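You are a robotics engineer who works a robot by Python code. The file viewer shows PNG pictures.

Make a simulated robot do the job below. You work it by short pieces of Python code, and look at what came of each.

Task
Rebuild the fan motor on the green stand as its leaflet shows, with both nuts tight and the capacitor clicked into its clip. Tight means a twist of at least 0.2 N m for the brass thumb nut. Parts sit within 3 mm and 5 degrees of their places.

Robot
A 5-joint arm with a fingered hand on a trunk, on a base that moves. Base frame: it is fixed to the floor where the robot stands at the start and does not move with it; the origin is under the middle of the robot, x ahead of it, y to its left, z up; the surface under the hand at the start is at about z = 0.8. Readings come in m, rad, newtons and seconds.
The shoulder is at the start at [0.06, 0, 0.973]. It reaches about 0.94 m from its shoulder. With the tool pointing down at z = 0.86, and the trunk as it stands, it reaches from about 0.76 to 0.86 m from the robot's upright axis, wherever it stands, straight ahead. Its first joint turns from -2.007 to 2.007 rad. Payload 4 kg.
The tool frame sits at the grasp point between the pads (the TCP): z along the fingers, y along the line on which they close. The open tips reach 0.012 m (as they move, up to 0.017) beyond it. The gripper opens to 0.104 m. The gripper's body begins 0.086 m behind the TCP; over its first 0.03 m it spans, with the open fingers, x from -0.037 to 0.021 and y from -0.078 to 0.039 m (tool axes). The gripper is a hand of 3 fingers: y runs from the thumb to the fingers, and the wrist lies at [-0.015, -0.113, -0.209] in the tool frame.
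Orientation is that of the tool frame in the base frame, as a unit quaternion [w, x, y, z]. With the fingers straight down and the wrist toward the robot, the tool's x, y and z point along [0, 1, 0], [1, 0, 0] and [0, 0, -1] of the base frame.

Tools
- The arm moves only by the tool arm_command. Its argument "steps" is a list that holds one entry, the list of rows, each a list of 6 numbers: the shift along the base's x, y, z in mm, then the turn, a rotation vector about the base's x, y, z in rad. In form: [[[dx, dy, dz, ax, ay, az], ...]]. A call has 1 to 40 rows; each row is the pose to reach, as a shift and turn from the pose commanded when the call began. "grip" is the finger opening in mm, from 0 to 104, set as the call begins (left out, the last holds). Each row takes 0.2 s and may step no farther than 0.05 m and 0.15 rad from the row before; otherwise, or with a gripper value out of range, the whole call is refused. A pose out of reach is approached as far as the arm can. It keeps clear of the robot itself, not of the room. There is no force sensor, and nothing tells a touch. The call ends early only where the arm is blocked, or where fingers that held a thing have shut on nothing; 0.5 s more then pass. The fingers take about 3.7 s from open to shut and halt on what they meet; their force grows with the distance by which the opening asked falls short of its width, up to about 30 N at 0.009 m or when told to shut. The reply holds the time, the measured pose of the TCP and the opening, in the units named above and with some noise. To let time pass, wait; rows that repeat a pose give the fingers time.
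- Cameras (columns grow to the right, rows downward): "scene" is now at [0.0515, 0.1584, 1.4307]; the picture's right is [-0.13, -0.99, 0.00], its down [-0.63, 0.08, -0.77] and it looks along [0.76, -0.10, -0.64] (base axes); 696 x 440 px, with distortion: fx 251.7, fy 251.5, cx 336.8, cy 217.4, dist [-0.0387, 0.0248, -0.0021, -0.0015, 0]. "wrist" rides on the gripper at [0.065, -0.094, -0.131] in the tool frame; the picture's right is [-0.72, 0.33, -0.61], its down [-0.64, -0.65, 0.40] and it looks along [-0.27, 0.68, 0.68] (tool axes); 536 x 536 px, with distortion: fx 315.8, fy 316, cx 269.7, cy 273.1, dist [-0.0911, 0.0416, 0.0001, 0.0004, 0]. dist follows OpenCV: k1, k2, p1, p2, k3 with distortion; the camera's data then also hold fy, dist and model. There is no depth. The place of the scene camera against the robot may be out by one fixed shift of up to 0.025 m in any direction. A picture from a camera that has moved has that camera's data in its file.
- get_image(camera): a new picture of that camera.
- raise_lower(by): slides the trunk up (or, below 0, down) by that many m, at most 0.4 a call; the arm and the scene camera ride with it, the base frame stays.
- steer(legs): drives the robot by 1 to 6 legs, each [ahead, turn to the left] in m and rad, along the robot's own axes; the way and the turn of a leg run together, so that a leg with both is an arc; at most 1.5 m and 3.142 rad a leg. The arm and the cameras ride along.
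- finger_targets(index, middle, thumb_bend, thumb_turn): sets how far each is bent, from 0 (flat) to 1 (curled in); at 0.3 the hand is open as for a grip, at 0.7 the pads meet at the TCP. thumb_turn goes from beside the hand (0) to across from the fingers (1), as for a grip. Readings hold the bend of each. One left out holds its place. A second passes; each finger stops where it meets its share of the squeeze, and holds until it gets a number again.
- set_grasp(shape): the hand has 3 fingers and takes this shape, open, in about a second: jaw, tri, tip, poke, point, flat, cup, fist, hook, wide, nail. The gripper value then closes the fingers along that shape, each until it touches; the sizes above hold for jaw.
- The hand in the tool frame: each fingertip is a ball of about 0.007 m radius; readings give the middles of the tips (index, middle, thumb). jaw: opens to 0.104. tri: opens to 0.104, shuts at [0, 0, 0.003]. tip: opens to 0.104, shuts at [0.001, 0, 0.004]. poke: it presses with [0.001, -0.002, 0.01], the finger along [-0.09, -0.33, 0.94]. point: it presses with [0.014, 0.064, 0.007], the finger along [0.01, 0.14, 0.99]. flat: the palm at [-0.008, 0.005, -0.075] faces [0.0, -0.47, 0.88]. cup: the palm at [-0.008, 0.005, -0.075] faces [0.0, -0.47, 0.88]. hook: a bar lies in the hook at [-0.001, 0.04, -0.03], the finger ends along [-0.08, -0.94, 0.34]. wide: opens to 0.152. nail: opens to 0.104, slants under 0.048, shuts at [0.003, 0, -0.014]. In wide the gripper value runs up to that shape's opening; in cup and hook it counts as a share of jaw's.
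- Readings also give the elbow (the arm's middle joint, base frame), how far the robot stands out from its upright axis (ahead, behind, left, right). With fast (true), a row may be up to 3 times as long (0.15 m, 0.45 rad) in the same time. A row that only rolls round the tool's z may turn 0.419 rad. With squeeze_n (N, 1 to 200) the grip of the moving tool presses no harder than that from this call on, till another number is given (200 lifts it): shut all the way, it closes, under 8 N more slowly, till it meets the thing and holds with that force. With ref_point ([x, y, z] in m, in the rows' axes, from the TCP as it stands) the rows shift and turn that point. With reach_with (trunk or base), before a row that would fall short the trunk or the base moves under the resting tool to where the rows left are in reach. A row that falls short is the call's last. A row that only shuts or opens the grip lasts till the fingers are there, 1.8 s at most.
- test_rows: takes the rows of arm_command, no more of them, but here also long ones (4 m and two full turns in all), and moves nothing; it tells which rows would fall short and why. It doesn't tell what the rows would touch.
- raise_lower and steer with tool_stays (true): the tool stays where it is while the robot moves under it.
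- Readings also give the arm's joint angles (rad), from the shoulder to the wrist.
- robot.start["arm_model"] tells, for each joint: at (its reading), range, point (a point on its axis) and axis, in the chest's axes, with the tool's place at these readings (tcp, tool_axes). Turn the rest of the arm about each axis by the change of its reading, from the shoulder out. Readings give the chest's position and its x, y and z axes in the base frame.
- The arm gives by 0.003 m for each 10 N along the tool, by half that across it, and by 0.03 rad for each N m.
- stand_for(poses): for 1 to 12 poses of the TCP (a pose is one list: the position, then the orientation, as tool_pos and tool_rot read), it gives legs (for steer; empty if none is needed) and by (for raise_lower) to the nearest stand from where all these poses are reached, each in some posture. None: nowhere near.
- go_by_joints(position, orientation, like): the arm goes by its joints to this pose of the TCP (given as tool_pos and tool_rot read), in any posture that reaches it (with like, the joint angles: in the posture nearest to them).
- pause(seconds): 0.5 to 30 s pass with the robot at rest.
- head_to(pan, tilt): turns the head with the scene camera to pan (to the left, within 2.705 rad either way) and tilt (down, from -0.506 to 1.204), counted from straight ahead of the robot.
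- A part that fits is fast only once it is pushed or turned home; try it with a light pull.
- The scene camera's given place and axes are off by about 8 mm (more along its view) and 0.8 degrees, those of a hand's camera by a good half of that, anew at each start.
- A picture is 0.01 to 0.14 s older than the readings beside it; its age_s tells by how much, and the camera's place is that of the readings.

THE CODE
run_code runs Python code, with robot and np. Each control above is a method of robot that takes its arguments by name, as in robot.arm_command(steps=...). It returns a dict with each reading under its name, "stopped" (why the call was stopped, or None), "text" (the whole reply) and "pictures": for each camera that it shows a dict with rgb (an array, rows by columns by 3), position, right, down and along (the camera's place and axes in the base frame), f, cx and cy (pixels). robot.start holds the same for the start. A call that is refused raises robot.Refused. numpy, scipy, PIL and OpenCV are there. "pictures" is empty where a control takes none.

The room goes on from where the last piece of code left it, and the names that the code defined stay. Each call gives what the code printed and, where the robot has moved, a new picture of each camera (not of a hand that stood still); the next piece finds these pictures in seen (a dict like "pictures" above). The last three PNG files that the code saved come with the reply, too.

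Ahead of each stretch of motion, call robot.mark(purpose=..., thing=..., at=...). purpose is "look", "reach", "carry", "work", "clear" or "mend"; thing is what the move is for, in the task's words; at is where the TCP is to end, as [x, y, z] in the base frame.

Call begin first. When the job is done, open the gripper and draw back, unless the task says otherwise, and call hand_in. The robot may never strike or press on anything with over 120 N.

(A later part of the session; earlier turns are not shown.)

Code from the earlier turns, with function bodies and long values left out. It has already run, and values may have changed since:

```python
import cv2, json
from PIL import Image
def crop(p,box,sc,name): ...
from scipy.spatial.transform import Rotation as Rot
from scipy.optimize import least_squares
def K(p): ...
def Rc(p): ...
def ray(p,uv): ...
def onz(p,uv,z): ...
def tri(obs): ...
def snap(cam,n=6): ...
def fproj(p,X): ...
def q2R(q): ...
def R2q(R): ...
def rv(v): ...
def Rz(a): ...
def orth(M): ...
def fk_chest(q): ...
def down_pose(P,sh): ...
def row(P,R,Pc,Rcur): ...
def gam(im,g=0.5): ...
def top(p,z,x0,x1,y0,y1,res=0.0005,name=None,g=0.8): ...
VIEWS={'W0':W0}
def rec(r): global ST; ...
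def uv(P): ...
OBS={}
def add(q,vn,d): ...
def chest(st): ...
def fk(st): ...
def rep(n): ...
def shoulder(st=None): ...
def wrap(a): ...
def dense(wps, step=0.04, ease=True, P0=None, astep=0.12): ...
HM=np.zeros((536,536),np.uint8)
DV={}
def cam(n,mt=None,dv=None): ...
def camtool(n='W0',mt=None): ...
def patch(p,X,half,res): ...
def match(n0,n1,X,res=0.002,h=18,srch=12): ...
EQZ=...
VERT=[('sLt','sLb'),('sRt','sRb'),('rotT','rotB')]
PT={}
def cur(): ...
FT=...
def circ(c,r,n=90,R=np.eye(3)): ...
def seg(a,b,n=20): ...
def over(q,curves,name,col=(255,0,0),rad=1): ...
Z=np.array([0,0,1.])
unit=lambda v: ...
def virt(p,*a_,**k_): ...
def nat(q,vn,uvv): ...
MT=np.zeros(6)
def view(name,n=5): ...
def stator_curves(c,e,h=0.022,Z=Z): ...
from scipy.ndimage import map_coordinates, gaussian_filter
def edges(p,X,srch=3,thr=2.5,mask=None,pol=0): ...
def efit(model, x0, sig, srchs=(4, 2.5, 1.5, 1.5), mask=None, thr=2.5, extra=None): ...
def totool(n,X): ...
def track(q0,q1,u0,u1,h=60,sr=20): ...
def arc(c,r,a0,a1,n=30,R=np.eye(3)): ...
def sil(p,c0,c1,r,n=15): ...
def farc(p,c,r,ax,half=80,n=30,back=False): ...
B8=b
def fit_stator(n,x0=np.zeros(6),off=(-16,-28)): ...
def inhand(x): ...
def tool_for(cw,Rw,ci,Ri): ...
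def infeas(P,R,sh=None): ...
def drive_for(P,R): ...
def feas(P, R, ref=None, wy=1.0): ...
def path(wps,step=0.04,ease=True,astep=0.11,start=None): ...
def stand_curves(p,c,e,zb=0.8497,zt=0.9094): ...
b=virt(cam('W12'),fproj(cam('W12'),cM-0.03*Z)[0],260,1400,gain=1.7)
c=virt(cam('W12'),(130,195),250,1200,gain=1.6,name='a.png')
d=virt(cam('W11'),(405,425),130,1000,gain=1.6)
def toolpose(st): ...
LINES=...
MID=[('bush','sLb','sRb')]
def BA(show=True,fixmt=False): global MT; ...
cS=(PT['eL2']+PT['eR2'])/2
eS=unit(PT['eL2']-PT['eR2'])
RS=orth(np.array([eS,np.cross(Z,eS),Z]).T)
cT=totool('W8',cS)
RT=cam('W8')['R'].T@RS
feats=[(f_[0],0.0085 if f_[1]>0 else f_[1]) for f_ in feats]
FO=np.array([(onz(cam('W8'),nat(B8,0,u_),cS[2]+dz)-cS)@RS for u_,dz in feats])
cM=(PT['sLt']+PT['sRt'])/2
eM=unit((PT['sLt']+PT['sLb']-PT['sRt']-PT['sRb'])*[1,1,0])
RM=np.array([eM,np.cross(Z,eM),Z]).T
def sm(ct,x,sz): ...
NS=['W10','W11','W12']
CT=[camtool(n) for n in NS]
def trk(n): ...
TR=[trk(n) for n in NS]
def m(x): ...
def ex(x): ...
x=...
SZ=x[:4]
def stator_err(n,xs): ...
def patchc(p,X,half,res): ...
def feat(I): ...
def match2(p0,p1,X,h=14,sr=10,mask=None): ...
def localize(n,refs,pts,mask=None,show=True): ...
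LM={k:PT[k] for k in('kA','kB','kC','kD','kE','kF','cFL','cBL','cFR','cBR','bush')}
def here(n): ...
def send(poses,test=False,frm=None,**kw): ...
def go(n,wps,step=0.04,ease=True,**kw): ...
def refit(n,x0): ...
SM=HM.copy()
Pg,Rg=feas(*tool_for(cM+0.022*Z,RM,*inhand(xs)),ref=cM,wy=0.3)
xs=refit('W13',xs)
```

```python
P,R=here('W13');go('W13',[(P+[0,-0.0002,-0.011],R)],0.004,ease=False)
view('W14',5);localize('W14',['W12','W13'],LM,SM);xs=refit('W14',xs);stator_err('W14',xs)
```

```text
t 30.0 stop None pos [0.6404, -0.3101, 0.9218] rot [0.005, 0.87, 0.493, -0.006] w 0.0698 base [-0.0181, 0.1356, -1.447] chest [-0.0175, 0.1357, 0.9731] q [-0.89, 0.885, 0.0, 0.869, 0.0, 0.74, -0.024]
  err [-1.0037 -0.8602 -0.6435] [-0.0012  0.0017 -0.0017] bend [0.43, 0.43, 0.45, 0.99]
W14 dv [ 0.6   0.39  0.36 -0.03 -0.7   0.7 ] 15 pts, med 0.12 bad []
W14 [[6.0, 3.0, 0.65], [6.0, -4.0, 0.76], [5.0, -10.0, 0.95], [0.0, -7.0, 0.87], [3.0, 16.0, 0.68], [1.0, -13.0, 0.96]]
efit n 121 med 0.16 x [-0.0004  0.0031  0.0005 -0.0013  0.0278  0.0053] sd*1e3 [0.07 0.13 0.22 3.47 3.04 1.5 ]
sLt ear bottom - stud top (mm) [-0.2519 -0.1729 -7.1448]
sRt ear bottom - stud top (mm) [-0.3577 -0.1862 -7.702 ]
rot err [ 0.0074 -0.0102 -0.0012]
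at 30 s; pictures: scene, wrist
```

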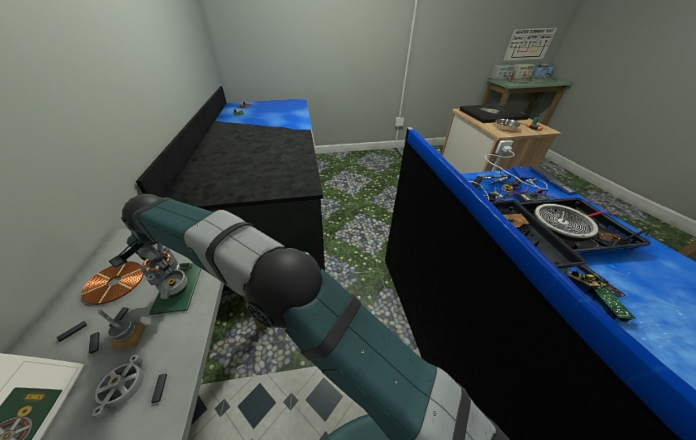

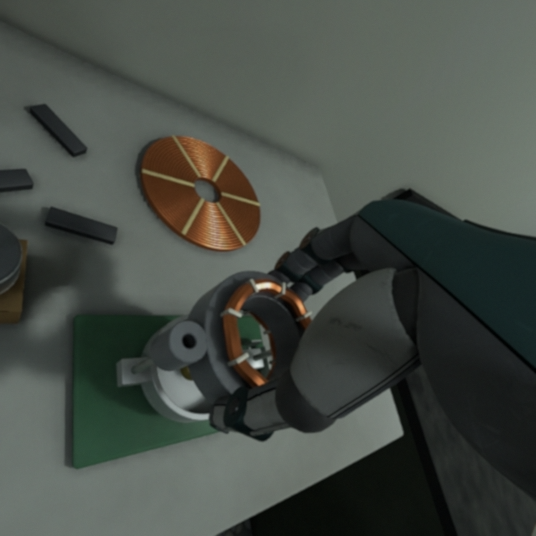

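```python
Pg,Rg=feas(*tool_for(np.r_[cM[:2],0.8506+0.022],RM,*inhand(xs)),ref=np.r_[cM[:2],0.86],wy=0.3)
P,R=here('W14');print(Pg-P)
go('W14',[(Pg-0.0005*Z,Rg)],0.009)
view('W15',5);localize('W15',['W13','W14'],LM,SM);xs=refit('W15',xs);stator_err('W15',xs)
virt(cam('W15'),(200,360),220,1100,gain=1.6,name='a.png');
```

```text
[ 0.0004  0.0002 -0.0521]
t 32.0 stop None pos [0.6413, -0.3106, 0.8691] rot [0.005, 0.87, 0.493, -0.006] w 0.0698 base [-0.0181, 0.1356, -1.447] chest [-0.0174, 0.1356, 0.9731] q [-0.892, 0.918, 0.0, 0.956, 0.0, 0.618, -0.023]
  err [ 0.0229 -0.4798 -0.0143] [-0.0024 -0.005  -0.0035] bend [0.43, 0.43, 0.45, 0.99]
W15 dv [ 0.12  0.98  0.24 -0.27 -0.45  0.97] 13 pts, med 0.24 bad ['kc']
W15 [[5.0, 2.0, 0.61], [5.0, -4.0, 0.78], [4.0, -7.0, 0.95], [-16.0, 4.0, 0.24], [3.0, -4.0, 0.96], [-4.0, -6.0, 0.76]]
efit n 120 med 0.12 x [-0.0003  0.003   0.0003 -0.0029  0.0211  0.005 ] sd*1e3 [0.06 0.11 0.2  3.28 3.32 1.64]
sLt ear bottom - stud top (mm) [  0.2251   0.5752 -59.747 ]
sRt ear bottom - stud top (mm) [  0.2415   0.5776 -59.644 ]
rot err [ 0.0002 -0.0093  0.0002]
at 32 s; pictures: scene, wrist, a.png
```

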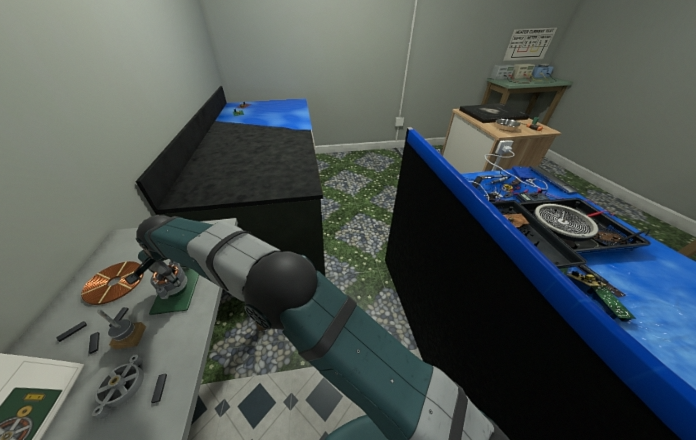

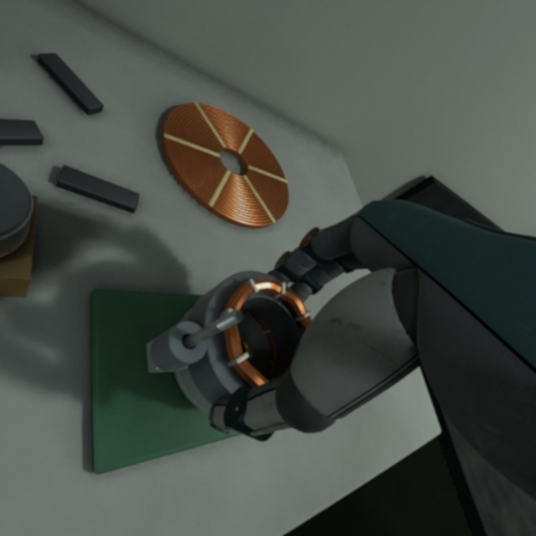

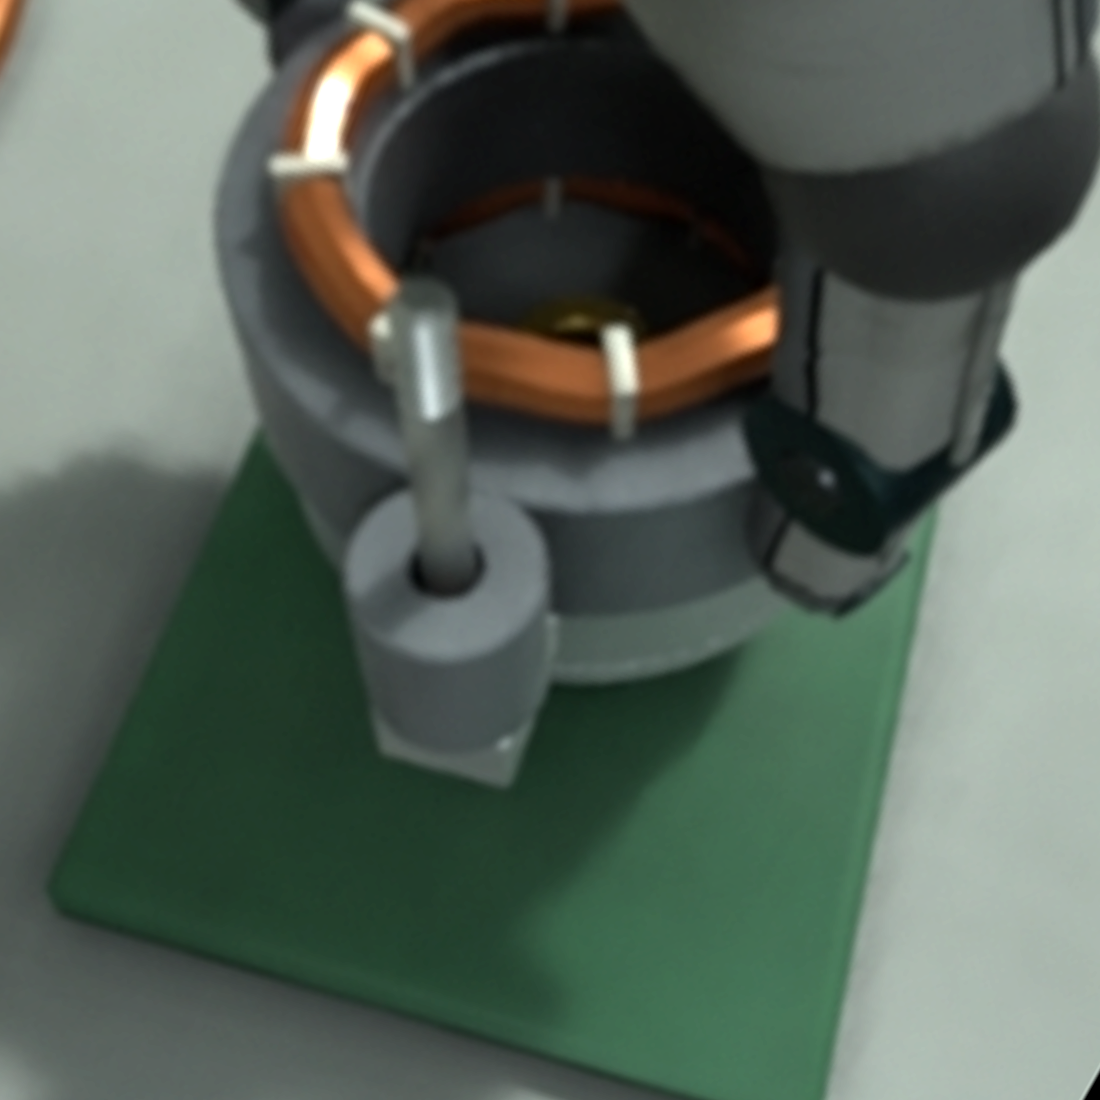

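```python
P,R=here('W15')
robot.mark(purpose='clear',thing='stator',at=[P[0],P[1],0.94])
send([cur()],grip=88)
go(None,[[P[0],P[1],0.94]],0.03)
view('W16',5);localize('W16',['W12','W13'],LM,SM)
cR=PT['rotB'].copy()
robot.mark(purpose='reach',thing='rotor',at=[cR[0],cR[1],0.889])
Rr=down_pose(cR,shoulder())[0]
go('W16',[np.r_[(cR-Rr[:,0]*0.03)[:2],0.925]],0.035,grip=40)
view('W17',6);localize('W17',['W12','W16'],LM,HM);print(ST['fingertips'])
a=virt(cam('W16'),fproj(cam('W16'),cM-0.04*Z)[0],200,1100,gain=1.6,name='a.png')
b=virt(cam('W17'),fproj(cam('W17'),cR+0.03*Z)[0],260,1300,gain=1.6)
over(b,[circ(cR,0.022),circ(cR-.02*Z,0.022)]+sil(b,cR,PT['rotT'],0.0035),'b.png');
```

```text
t 33.2 stop None pos [0.6392, -0.3092, 0.8702] rot [0.006, 0.87, 0.493, -0.005] w 0.0906 base [-0.0181, 0.1356, -1.447] chest [-0.0179, 0.136, 0.9732] q [-0.89, 0.916, 0.0, 0.958, 0.0, 0.618, -0.023]
  err [-1.8188  0.4597  1.153 ] [-0.0005 -0.0012 -0.0013] bend [0.36, 0.36, 0.35, 0.98]
t 34.6 stop None pos [0.6411, -0.3098, 0.9407] rot [-0.002, 0.874, 0.486, -0.002] w 0.0906 base [-0.0181, 0.1356, -1.447] chest [-0.0178, 0.1359, 0.9731] q [-0.89, 0.892, 0.0, 0.803, 0.0, 0.805, -0.002]
  err [-0.2259 -0.8791 -0.0717] [ 0.0013  0.0047 -0.001 ] bend [0.36, 0.36, 0.35, 0.98]
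W16 dv [ 1.14  0.92 -0.73 -0.4  -0.81 -0.11] 13 pts, med 0.1 bad []
t 36.8 stop None pos [0.68, -0.2016, 0.9263] rot [-0.001, 0.833, 0.553, -0.003] w 0.0404 base [-0.0181, 0.1356, -1.447] chest [-0.0178, 0.136, 0.9731] q [-1.044, 0.834, 0.0, 0.946, 0.0, 0.717, -0.003]
  err [ 0.5341 -0.1516  0.929 ] [-0.0013  0.0032  0.0027] bend [0.55, 0.54, 0.55, 1.0]
W17 dv [ 0.5  -0.59  0.18  0.27  0.38  0.23] 7 pts, med 0.28 bad ['b2b']
[[0.0069, 0.0274, 0.0031], [-0.0109, 0.0269, 0.0043], [-0.0003, -0.0278, 0.0033]]
at 37 s; pictures: scene, wrist, a.png, b.png
```

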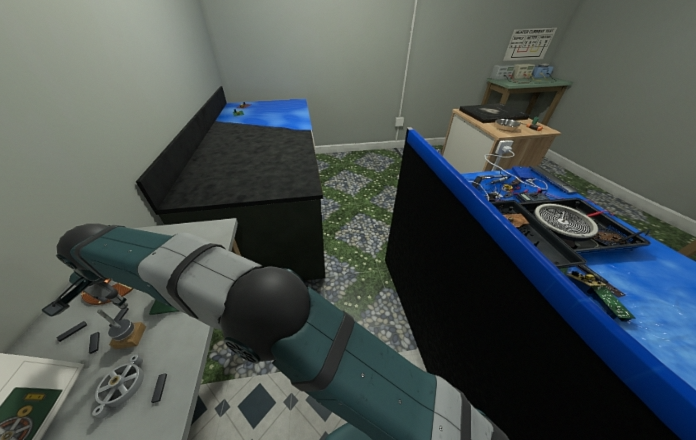

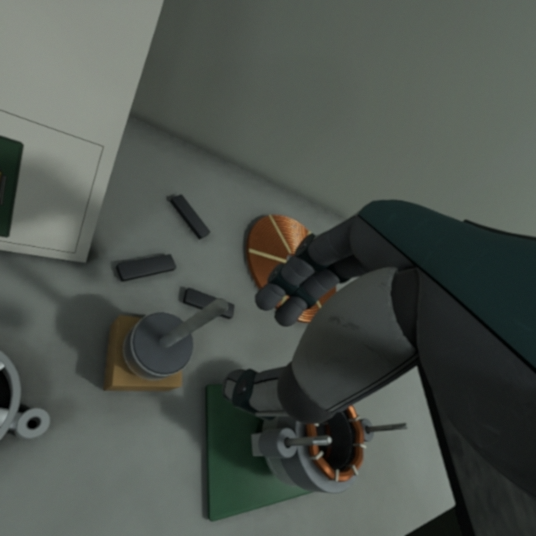

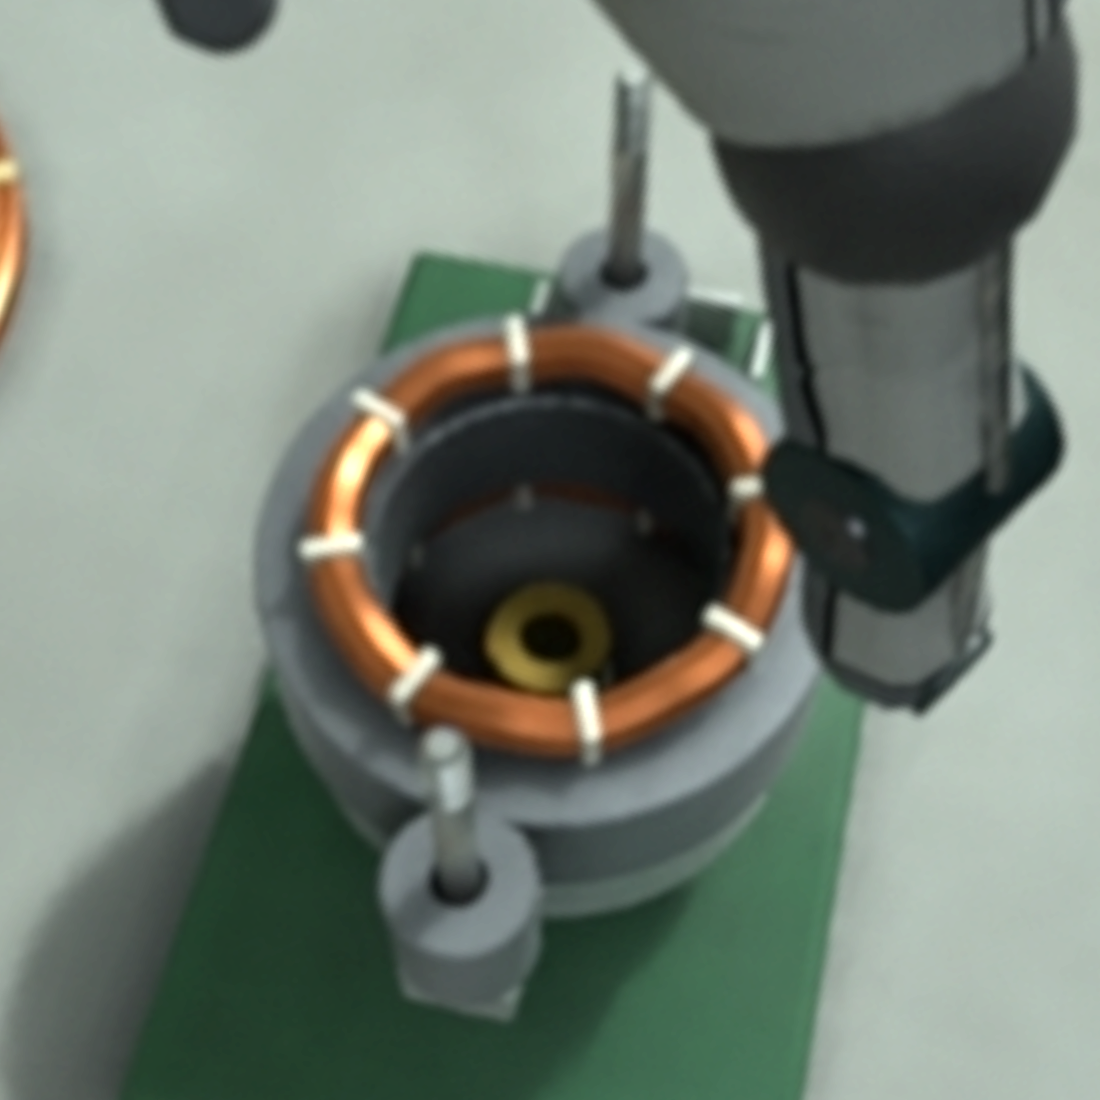

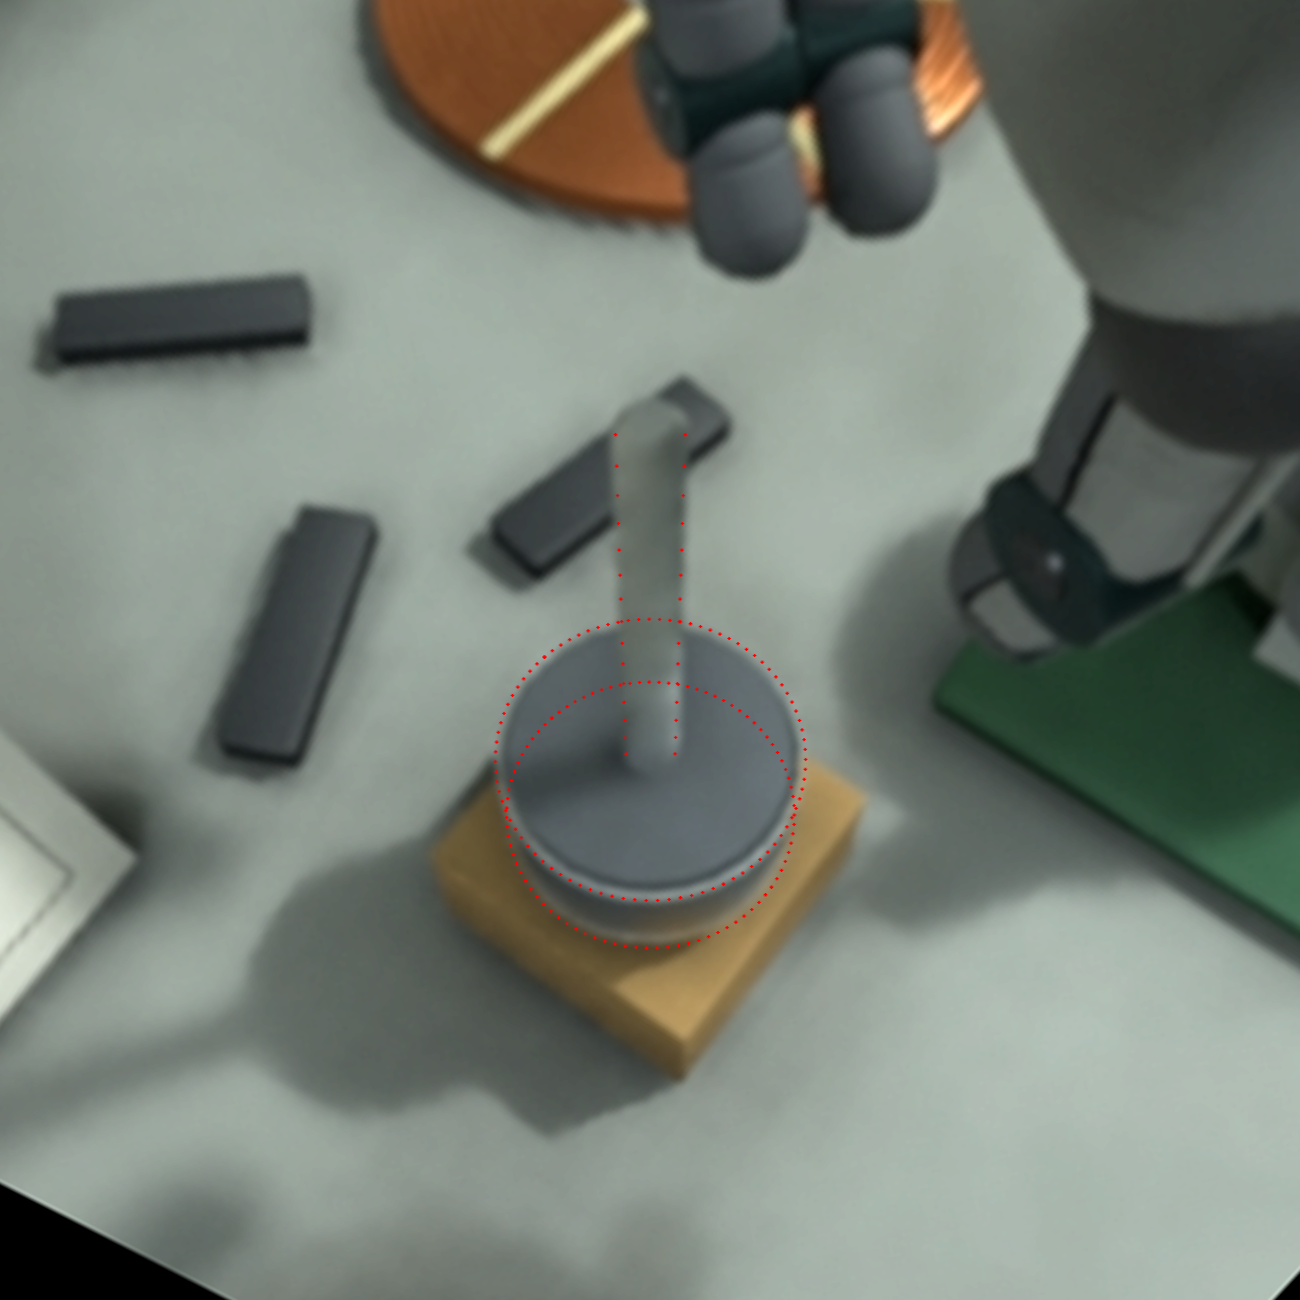

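```python
add(a,'W16',dict(bush=(548,635),sLt=(441,748)))
FT+=[(np.array([0.0062,0.0272,0.004]),nat(b,0,(750,221))),(np.array([-0.0111,0.0272,0.0041]),nat(b,0,(877,180)))]
g=cR+Rr[:,0]*0.002-Rr[:,1]*0.0015;g[2]=0.888
go('W17',[g+0.015*Z,g],0.02,grip=24)
view('W18',6);localize('W18',['W12','W16','W17'],LM,HM);print(ST['fingertips'],totool('W18',cR))
def rotor_curves(p,c,z,sz,full=True):
    r,h,rs,ri=sz
    v=p['position']-c;v=unit(v-z*(v@z));R=np.array([v,np.cross(z,v),z]).T
    o=[arc(c,ri,-160,160,70,R),arc(c-h*z,r,-75,75,30,R)]+sil(p,c-.003*z,c-(h-.002)*z,r,8)
    return o
ps=[cam(n) for n in('W1','W3','W17','W18')]
xr=efit(lambda x:[(p,k) for p in ps for k in rotor_curves(p,x[:3],Z,x[3:])],np.r_[cR,.0218,.02,.004,.0205],[.002]*3+[.001,.003,.001,.001],srchs=(2,1.5,1.5),mask=HM)
b=virt(cam('W18'),fproj(cam('W18'),cR+0.02*Z)[0],200,1300,gain=1.6)
over(b,rotor_curves(b,xr[:3],Z,xr[3:])+sil(b,cR,PT['rotT'],0.004),'b.png');
```

```text
t 38.3 stop None pos [0.6885, -0.1713, 0.8877] rot [-0.002, 0.824, 0.566, 0.0] w 0.0246 base [-0.0181, 0.1356, -1.447] chest [-0.0179, 0.136, 0.9732] q [-1.086, 0.846, 0.0, 1.037, 0.0, 0.616, 0.005]
  err [-1.2849 -0.0861 -1.108 ] [ 0.0037  0.0021 -0.0058] bend [0.61, 0.61, 0.6, 1.0]
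W18 dv [ 0.19 -0.58  0.46 -0.26  0.33  0.32] 3 pts, med 0.19 bad []
[[0.0066, 0.0171, 0.0041], [-0.011, 0.0191, 0.0038], [0.0, -0.0196, 0.003]] [-0.0011  0.0024  0.0325]
efit n 371 med 0.41 x [ 0.6902 -0.1731  0.8545  0.0211  0.0196  0.004   0.0209] sd*1e3 [0.09 0.08 0.18 0.1  0.33 1.   0.04]
at 38 s; pictures: scene, wrist, b.png
```

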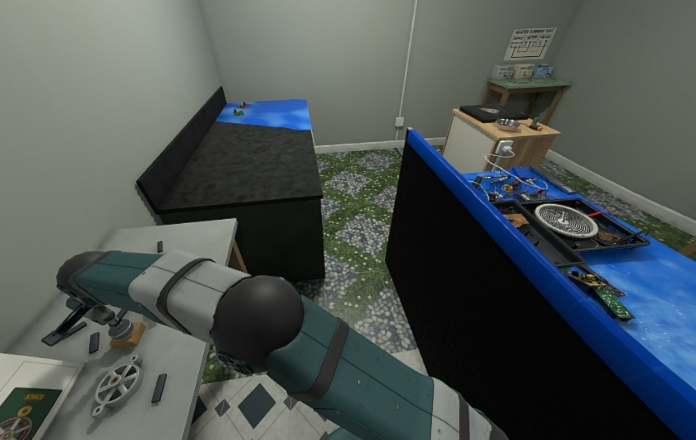

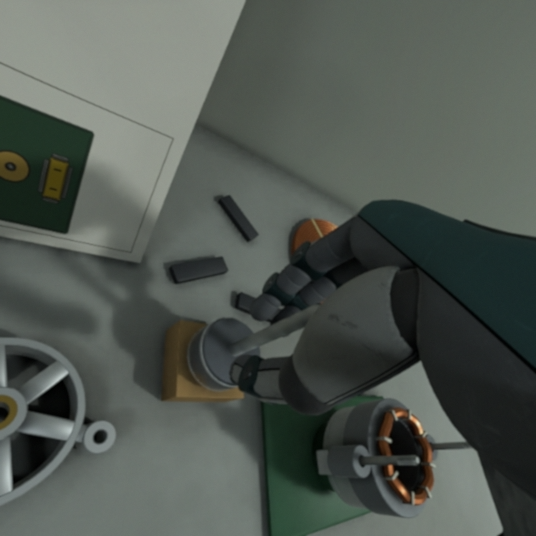

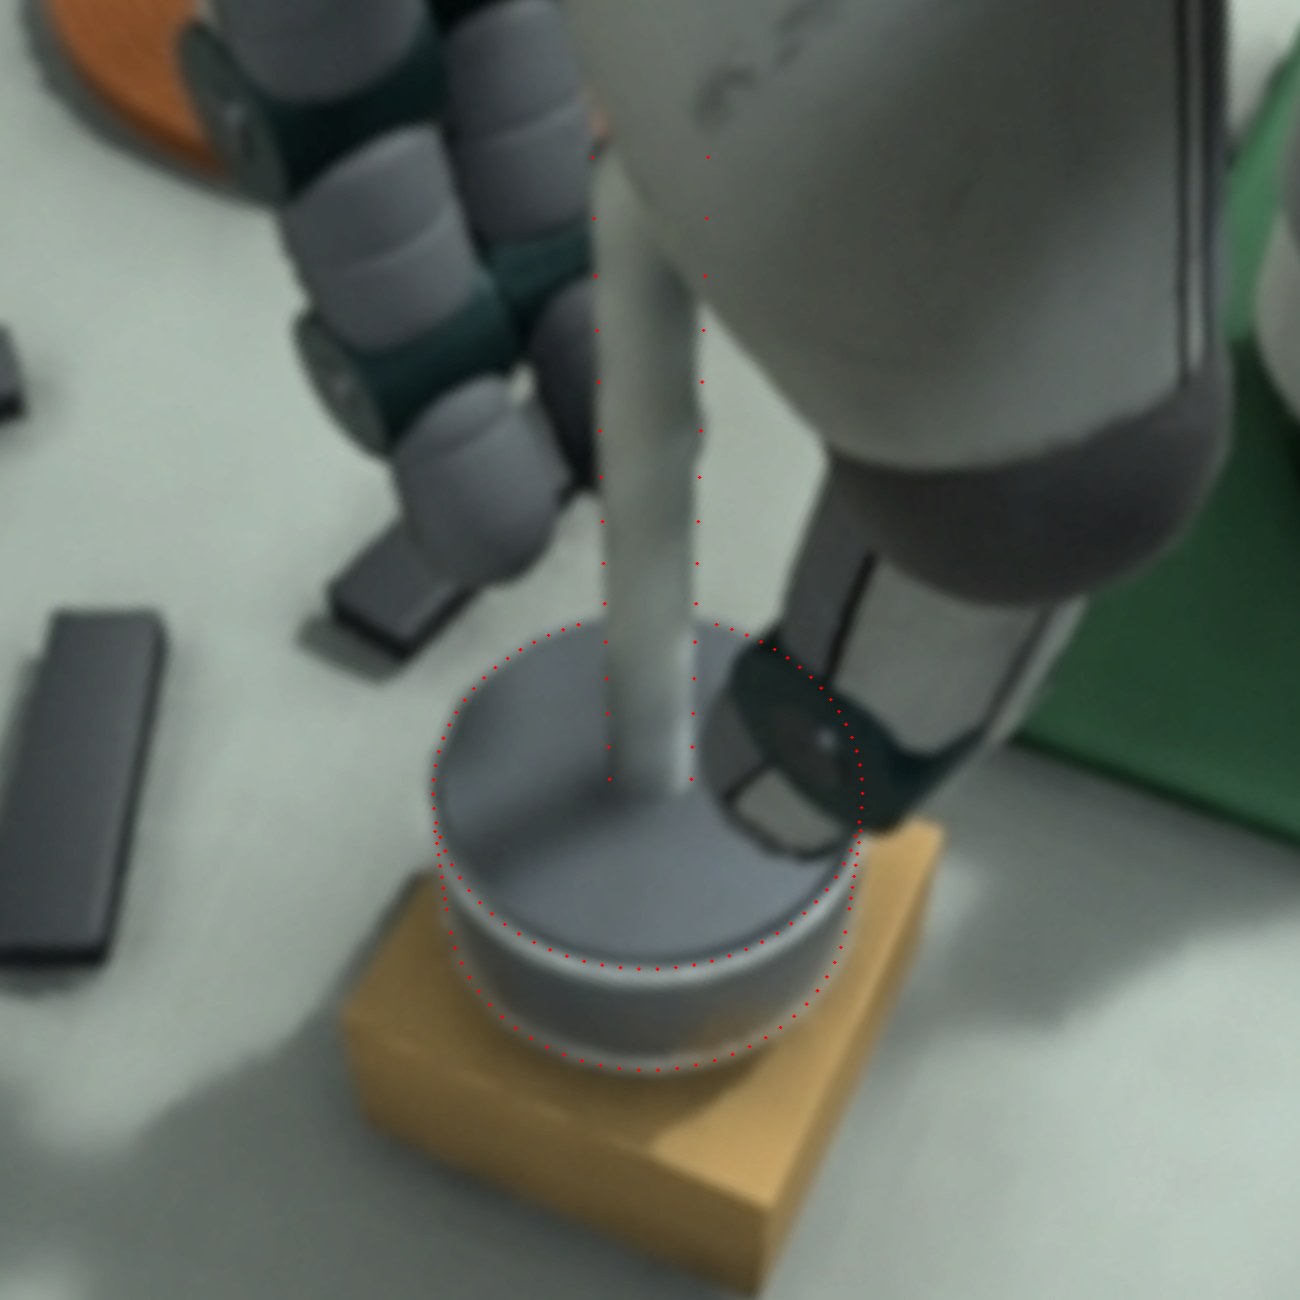

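```python
P,R=here('W18');go('W18',[P+R[:,0]*0.0008+R[:,1]*0.0005],grip=0,squeeze_n=16)
view('W19',6);localize('W19',['W18'],LM,HM);print(ST['fingertips'],totool('W19',cR))
b=virt(cam('W19'),fproj(cam('W19'),cR+0.02*Z)[0],200,1300,gain=1.6)
over(b,rotor_curves(b,xr[:3],Z,xr[3:])+sil(b,cR,PT['rotT'],0.004),'b.png');
virt(cam('W18'),(45,175),110,900,gain=1.6,name='a.png');
```

```text
t 38.9 stop None pos [0.6893, -0.1691, 0.889] rot [0.001, 0.821, 0.571, -0.001] w 0.013 base [-0.0181, 0.1356, -1.447] chest [-0.0179, 0.136, 0.9732] q [-1.087, 0.845, 0.0, 1.038, 0.0, 0.613, -0.005]
  err [-0.3245  1.3434  0.4551] [-0.0027  0.0011  0.0043] bend [0.66, 0.66, 0.64, 1.0]
W19 dv [ 0.12 -1.3  -0.06  0.74  1.46 -0.62] 8 pts, med 0.19 bad []
[[0.006, 0.0116, 0.004], [-0.0103, 0.0133, 0.0044], [0.0002, -0.0163, 0.0033]] [-0.0017  0.002   0.0329]
at 39 s; pictures: scene, wrist, b.png, a.png
```

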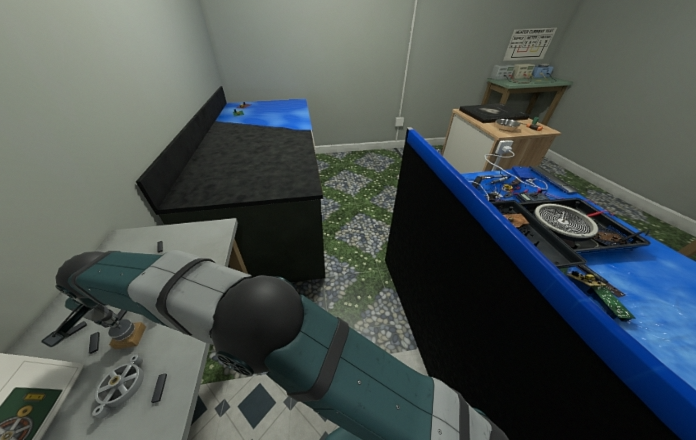

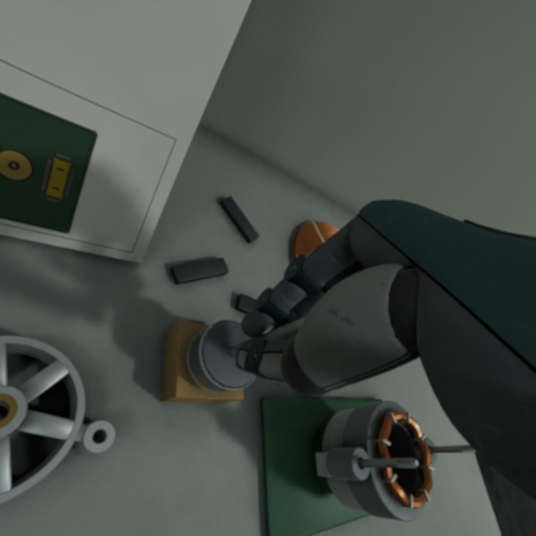

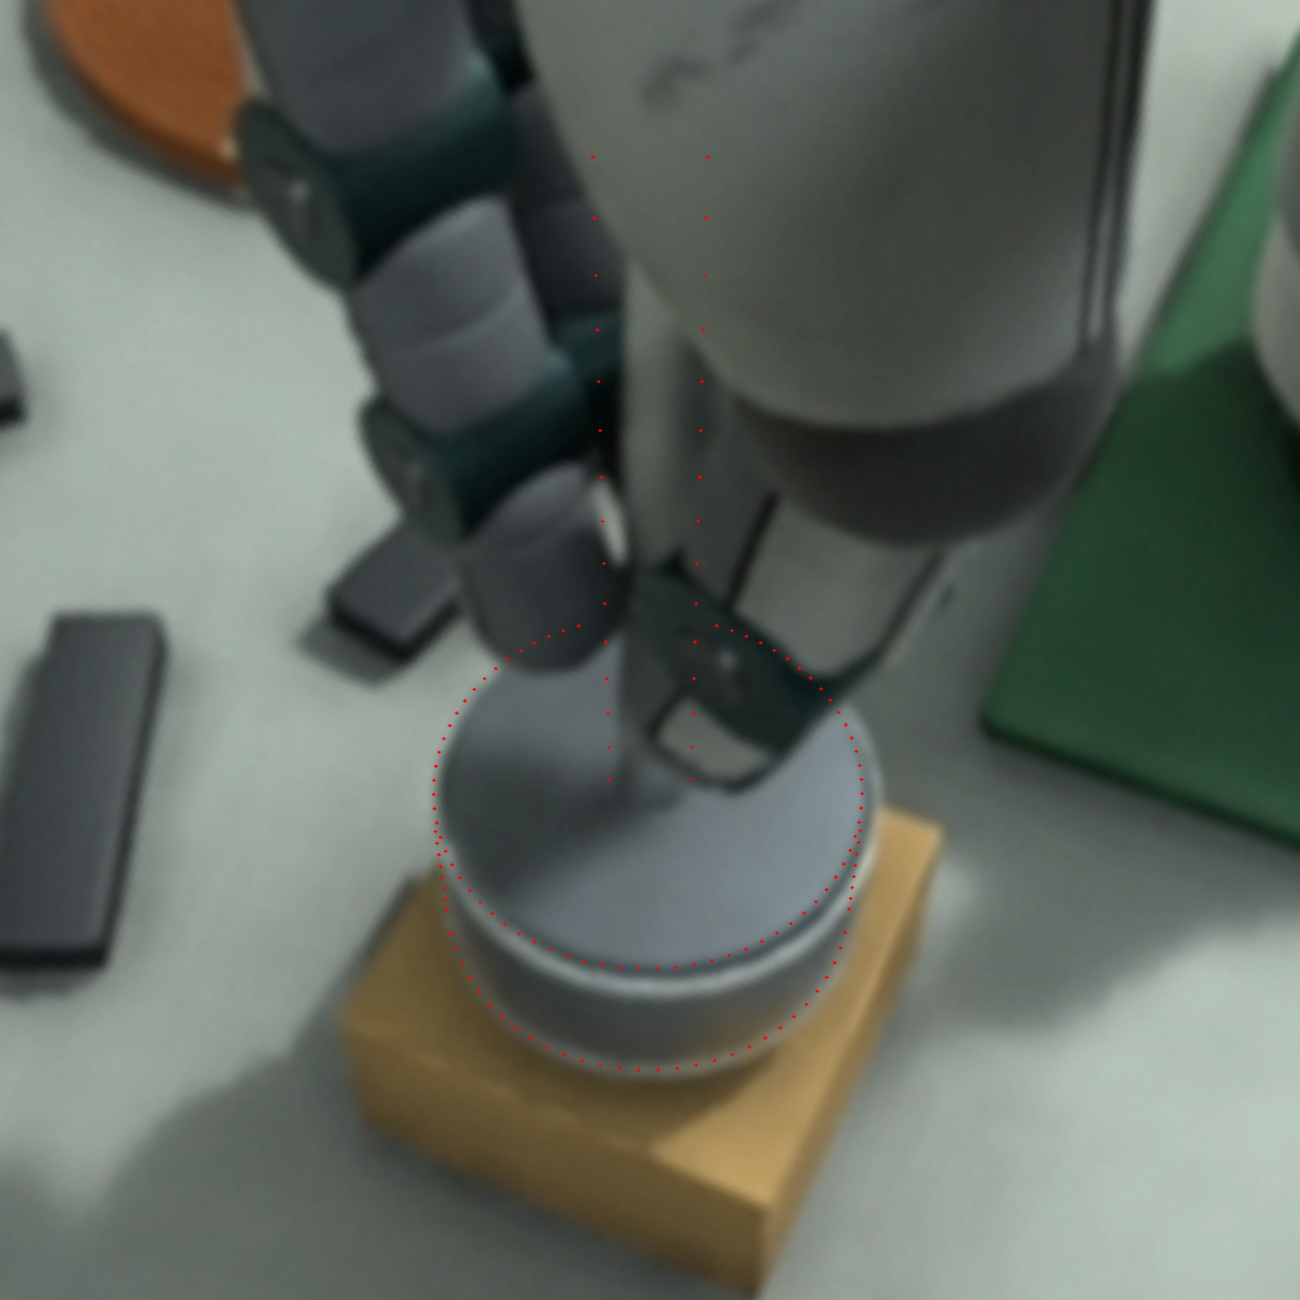

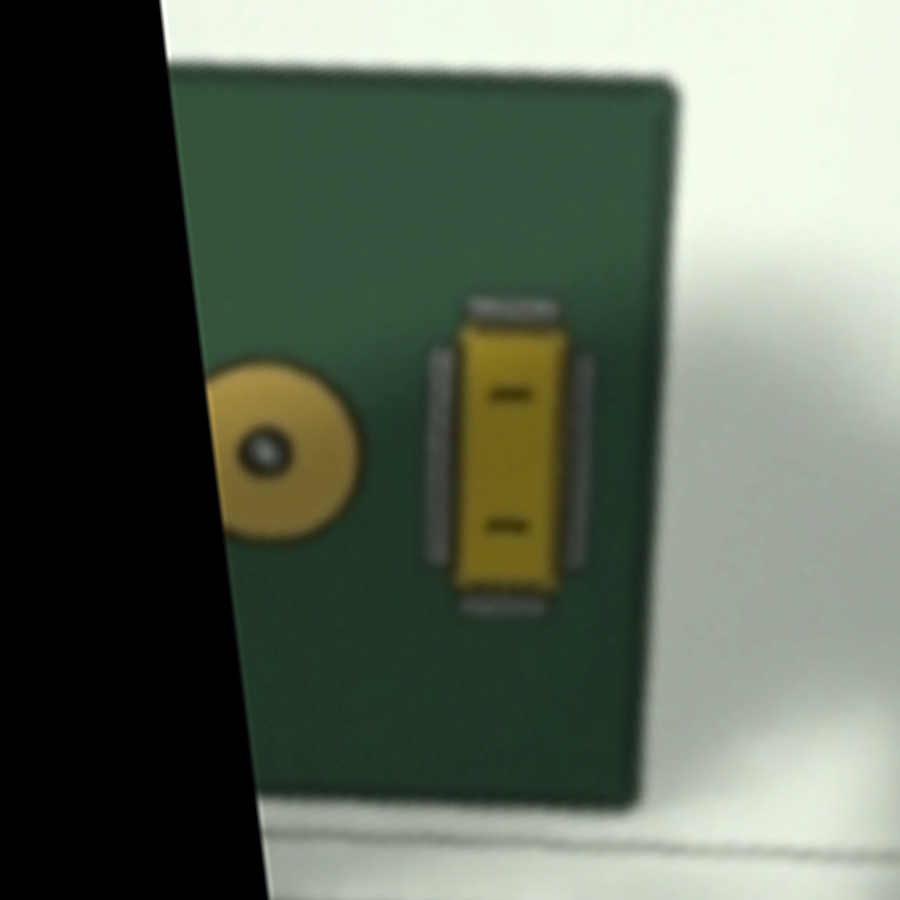

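```python
P,R=here('W19');go('W19',[P+R[:,1]*0.0022],0.0008,ease=False)
view('W20',6);localize('W20',['W18'],LM,HM);print(ST['fingertips'],totool('W20',cR))
b=virt(cam('W20'),fproj(cam('W20'),cR+0.02*Z)[0],200,1300,gain=1.6)
over(b,rotor_curves(b,xr[:3],Z,xr[3:])+sil(b,cR,PT['rotT'],0.004),'b.png');
```

```text
t 40.4 stop None pos [0.6905, -0.1712, 0.8887] rot [0.002, 0.822, 0.57, 0.001] w 0.0 base [-0.0181, 0.1356, -1.447] chest [-0.0175, 0.1366, 0.9741] q [-1.087, 0.85, 0.0, 1.033, 0.0, 0.607, -0.003]
  err [-0.3923  0.799   0.1079] [-0.0032 -0.0047  0.0022] bend [0.72, 0.72, 0.7, 1.0]
W20 dv [ 0.14 -1.08 -0.72  1.28  0.02  2.03] 8 pts, med 0.13 bad []
[[0.0062, -0.0008, 0.0026], [-0.0108, 0.0022, 0.0026], [-0.0023, -0.0044, 0.0014]] [-0.0014 -0.0002  0.0323]
at 40 s; pictures: scene, wrist, b.png
```

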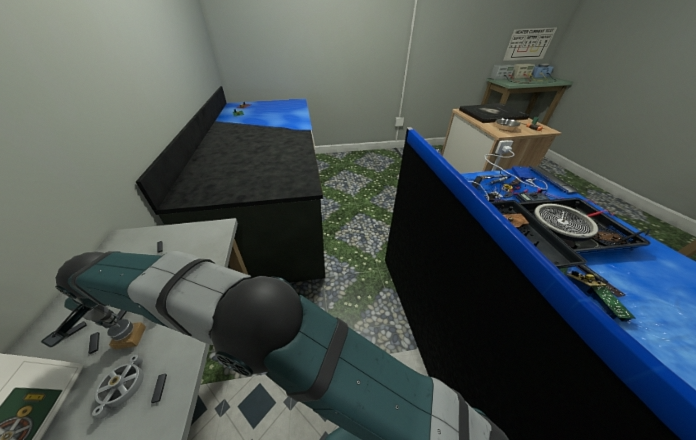

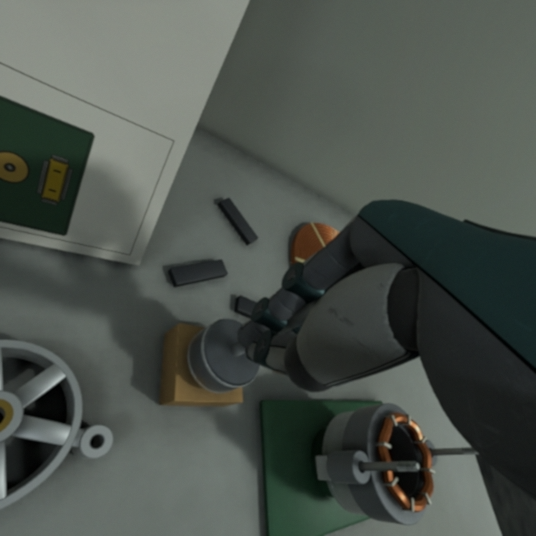

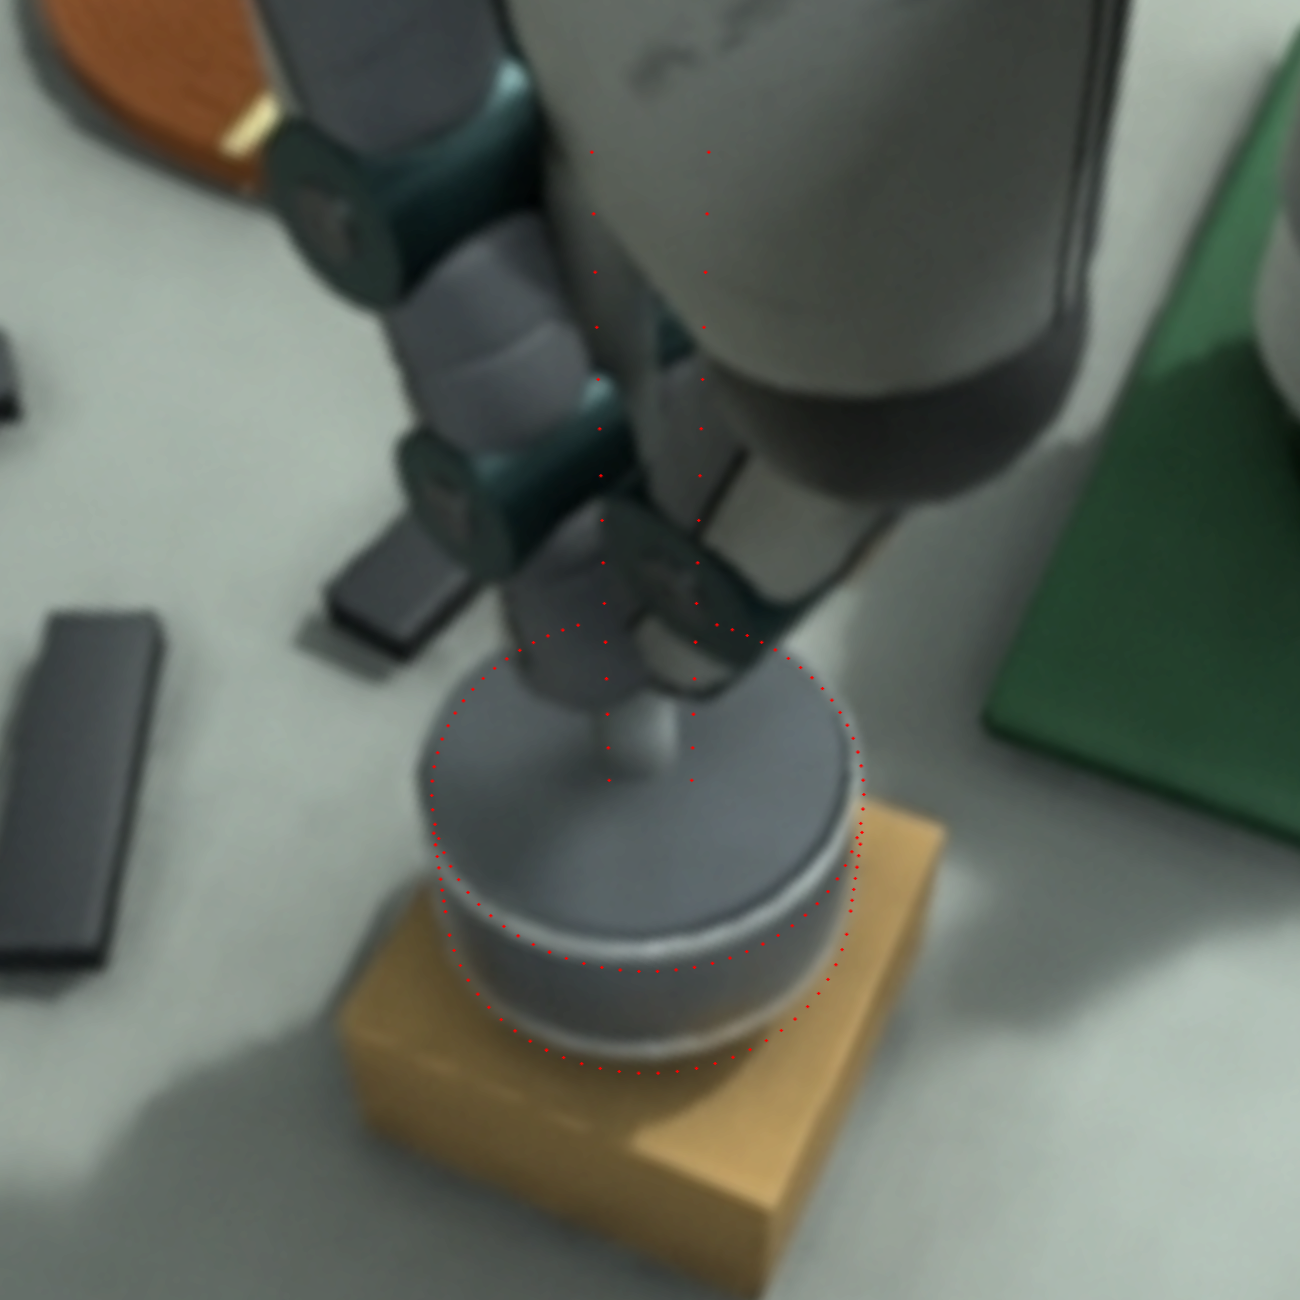

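```python
def ball(q,X,r,n=30):
    v=unit(X-q['position']);e=unit(np.cross(v,[0,0,1.]));return circ(X,r,n,np.array([e,np.cross(v,e),v]).T)
ims=[]
for n in('W18','W20','W10'):
    ct=camtool(n);q=virt(ct,fproj(ct,[0,0,0])[0],130 if n!='W10' else 230,700,up=-Z,gain=2)
    ims.append(over(q,[ball(q,np.array(t),0.007) for t in VIEWS[n]['st']['fingertips']],None))
Image.fromarray(np.hstack(ims)).save('a.png')
```

```text
at 40 s; pictures: none, as the robot has not moved
```

View /workdir/runs/start0/a.png

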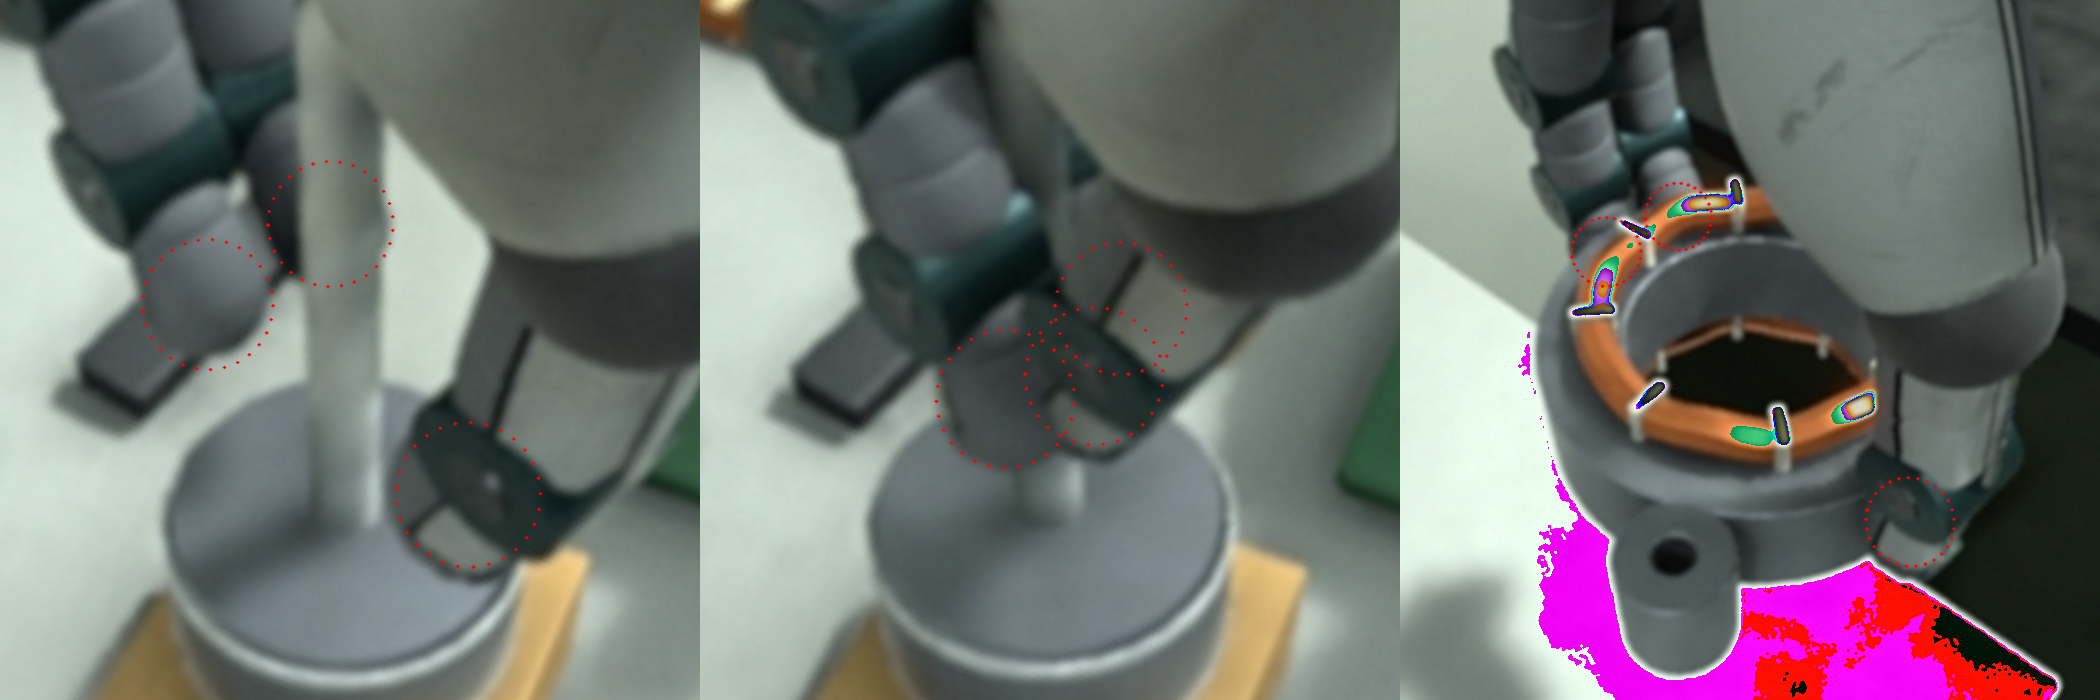

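```python
_v0=virt
def virt(p,*a_,**k_):
    k_['gain']=float(k_.get('gain',1.6));return _v0(p,*a_,**k_)
robot.mark(purpose='carry',thing='rotor',at=[cM[0],cM[1],0.905])
P,R=here('W20');go('W20',[P+0.015*Z-R[:,1]*0.002],0.006,ease=False)
view('W21',6);localize('W21',['W18','W17'],LM,HM);print(ST['fingertips'],totool('W21',cR))
ims=[]
for n in('W18','W20','W21'):
    ct=camtool(n);q=virt(ct,fproj(ct,[0,0,0.02])[0],150,650,up=-Z,gain=2)
    ims.append(over(q,[circ(totool('W18',cR),0.0209)],None))
Image.fromarray(np.hstack(ims)).save('a.png')
```

```text
t 41.5 stop None pos [0.6896, -0.171, 0.9024] rot [-0.001, 0.824, 0.566, 0.002] w 0.0 base [-0.0181, 0.1356, -1.447] chest [-0.0173, 0.1366, 0.9741] q [-1.087, 0.831, 0.0, 1.021, 0.0, 0.642, 0.009]
  err [0.4352 1.1317 0.2864] [ 0.0043 -0.0031 -0.0055] bend [0.73, 0.71, 0.71, 1.0]
W21 dv [-0.09 -0.08 -0.58 -0.08 -1.81 -1.37] 7 pts, med 0.24 bad ['bush', 'lug3']
[[0.0062, -0.0028, 0.0026], [-0.013, 0.0023, 0.0033], [-0.0044, -0.0018, -0.0002]] [-0.0028  0.0018  0.047 ]
at 41 s; pictures: scene, wrist, a.png
```

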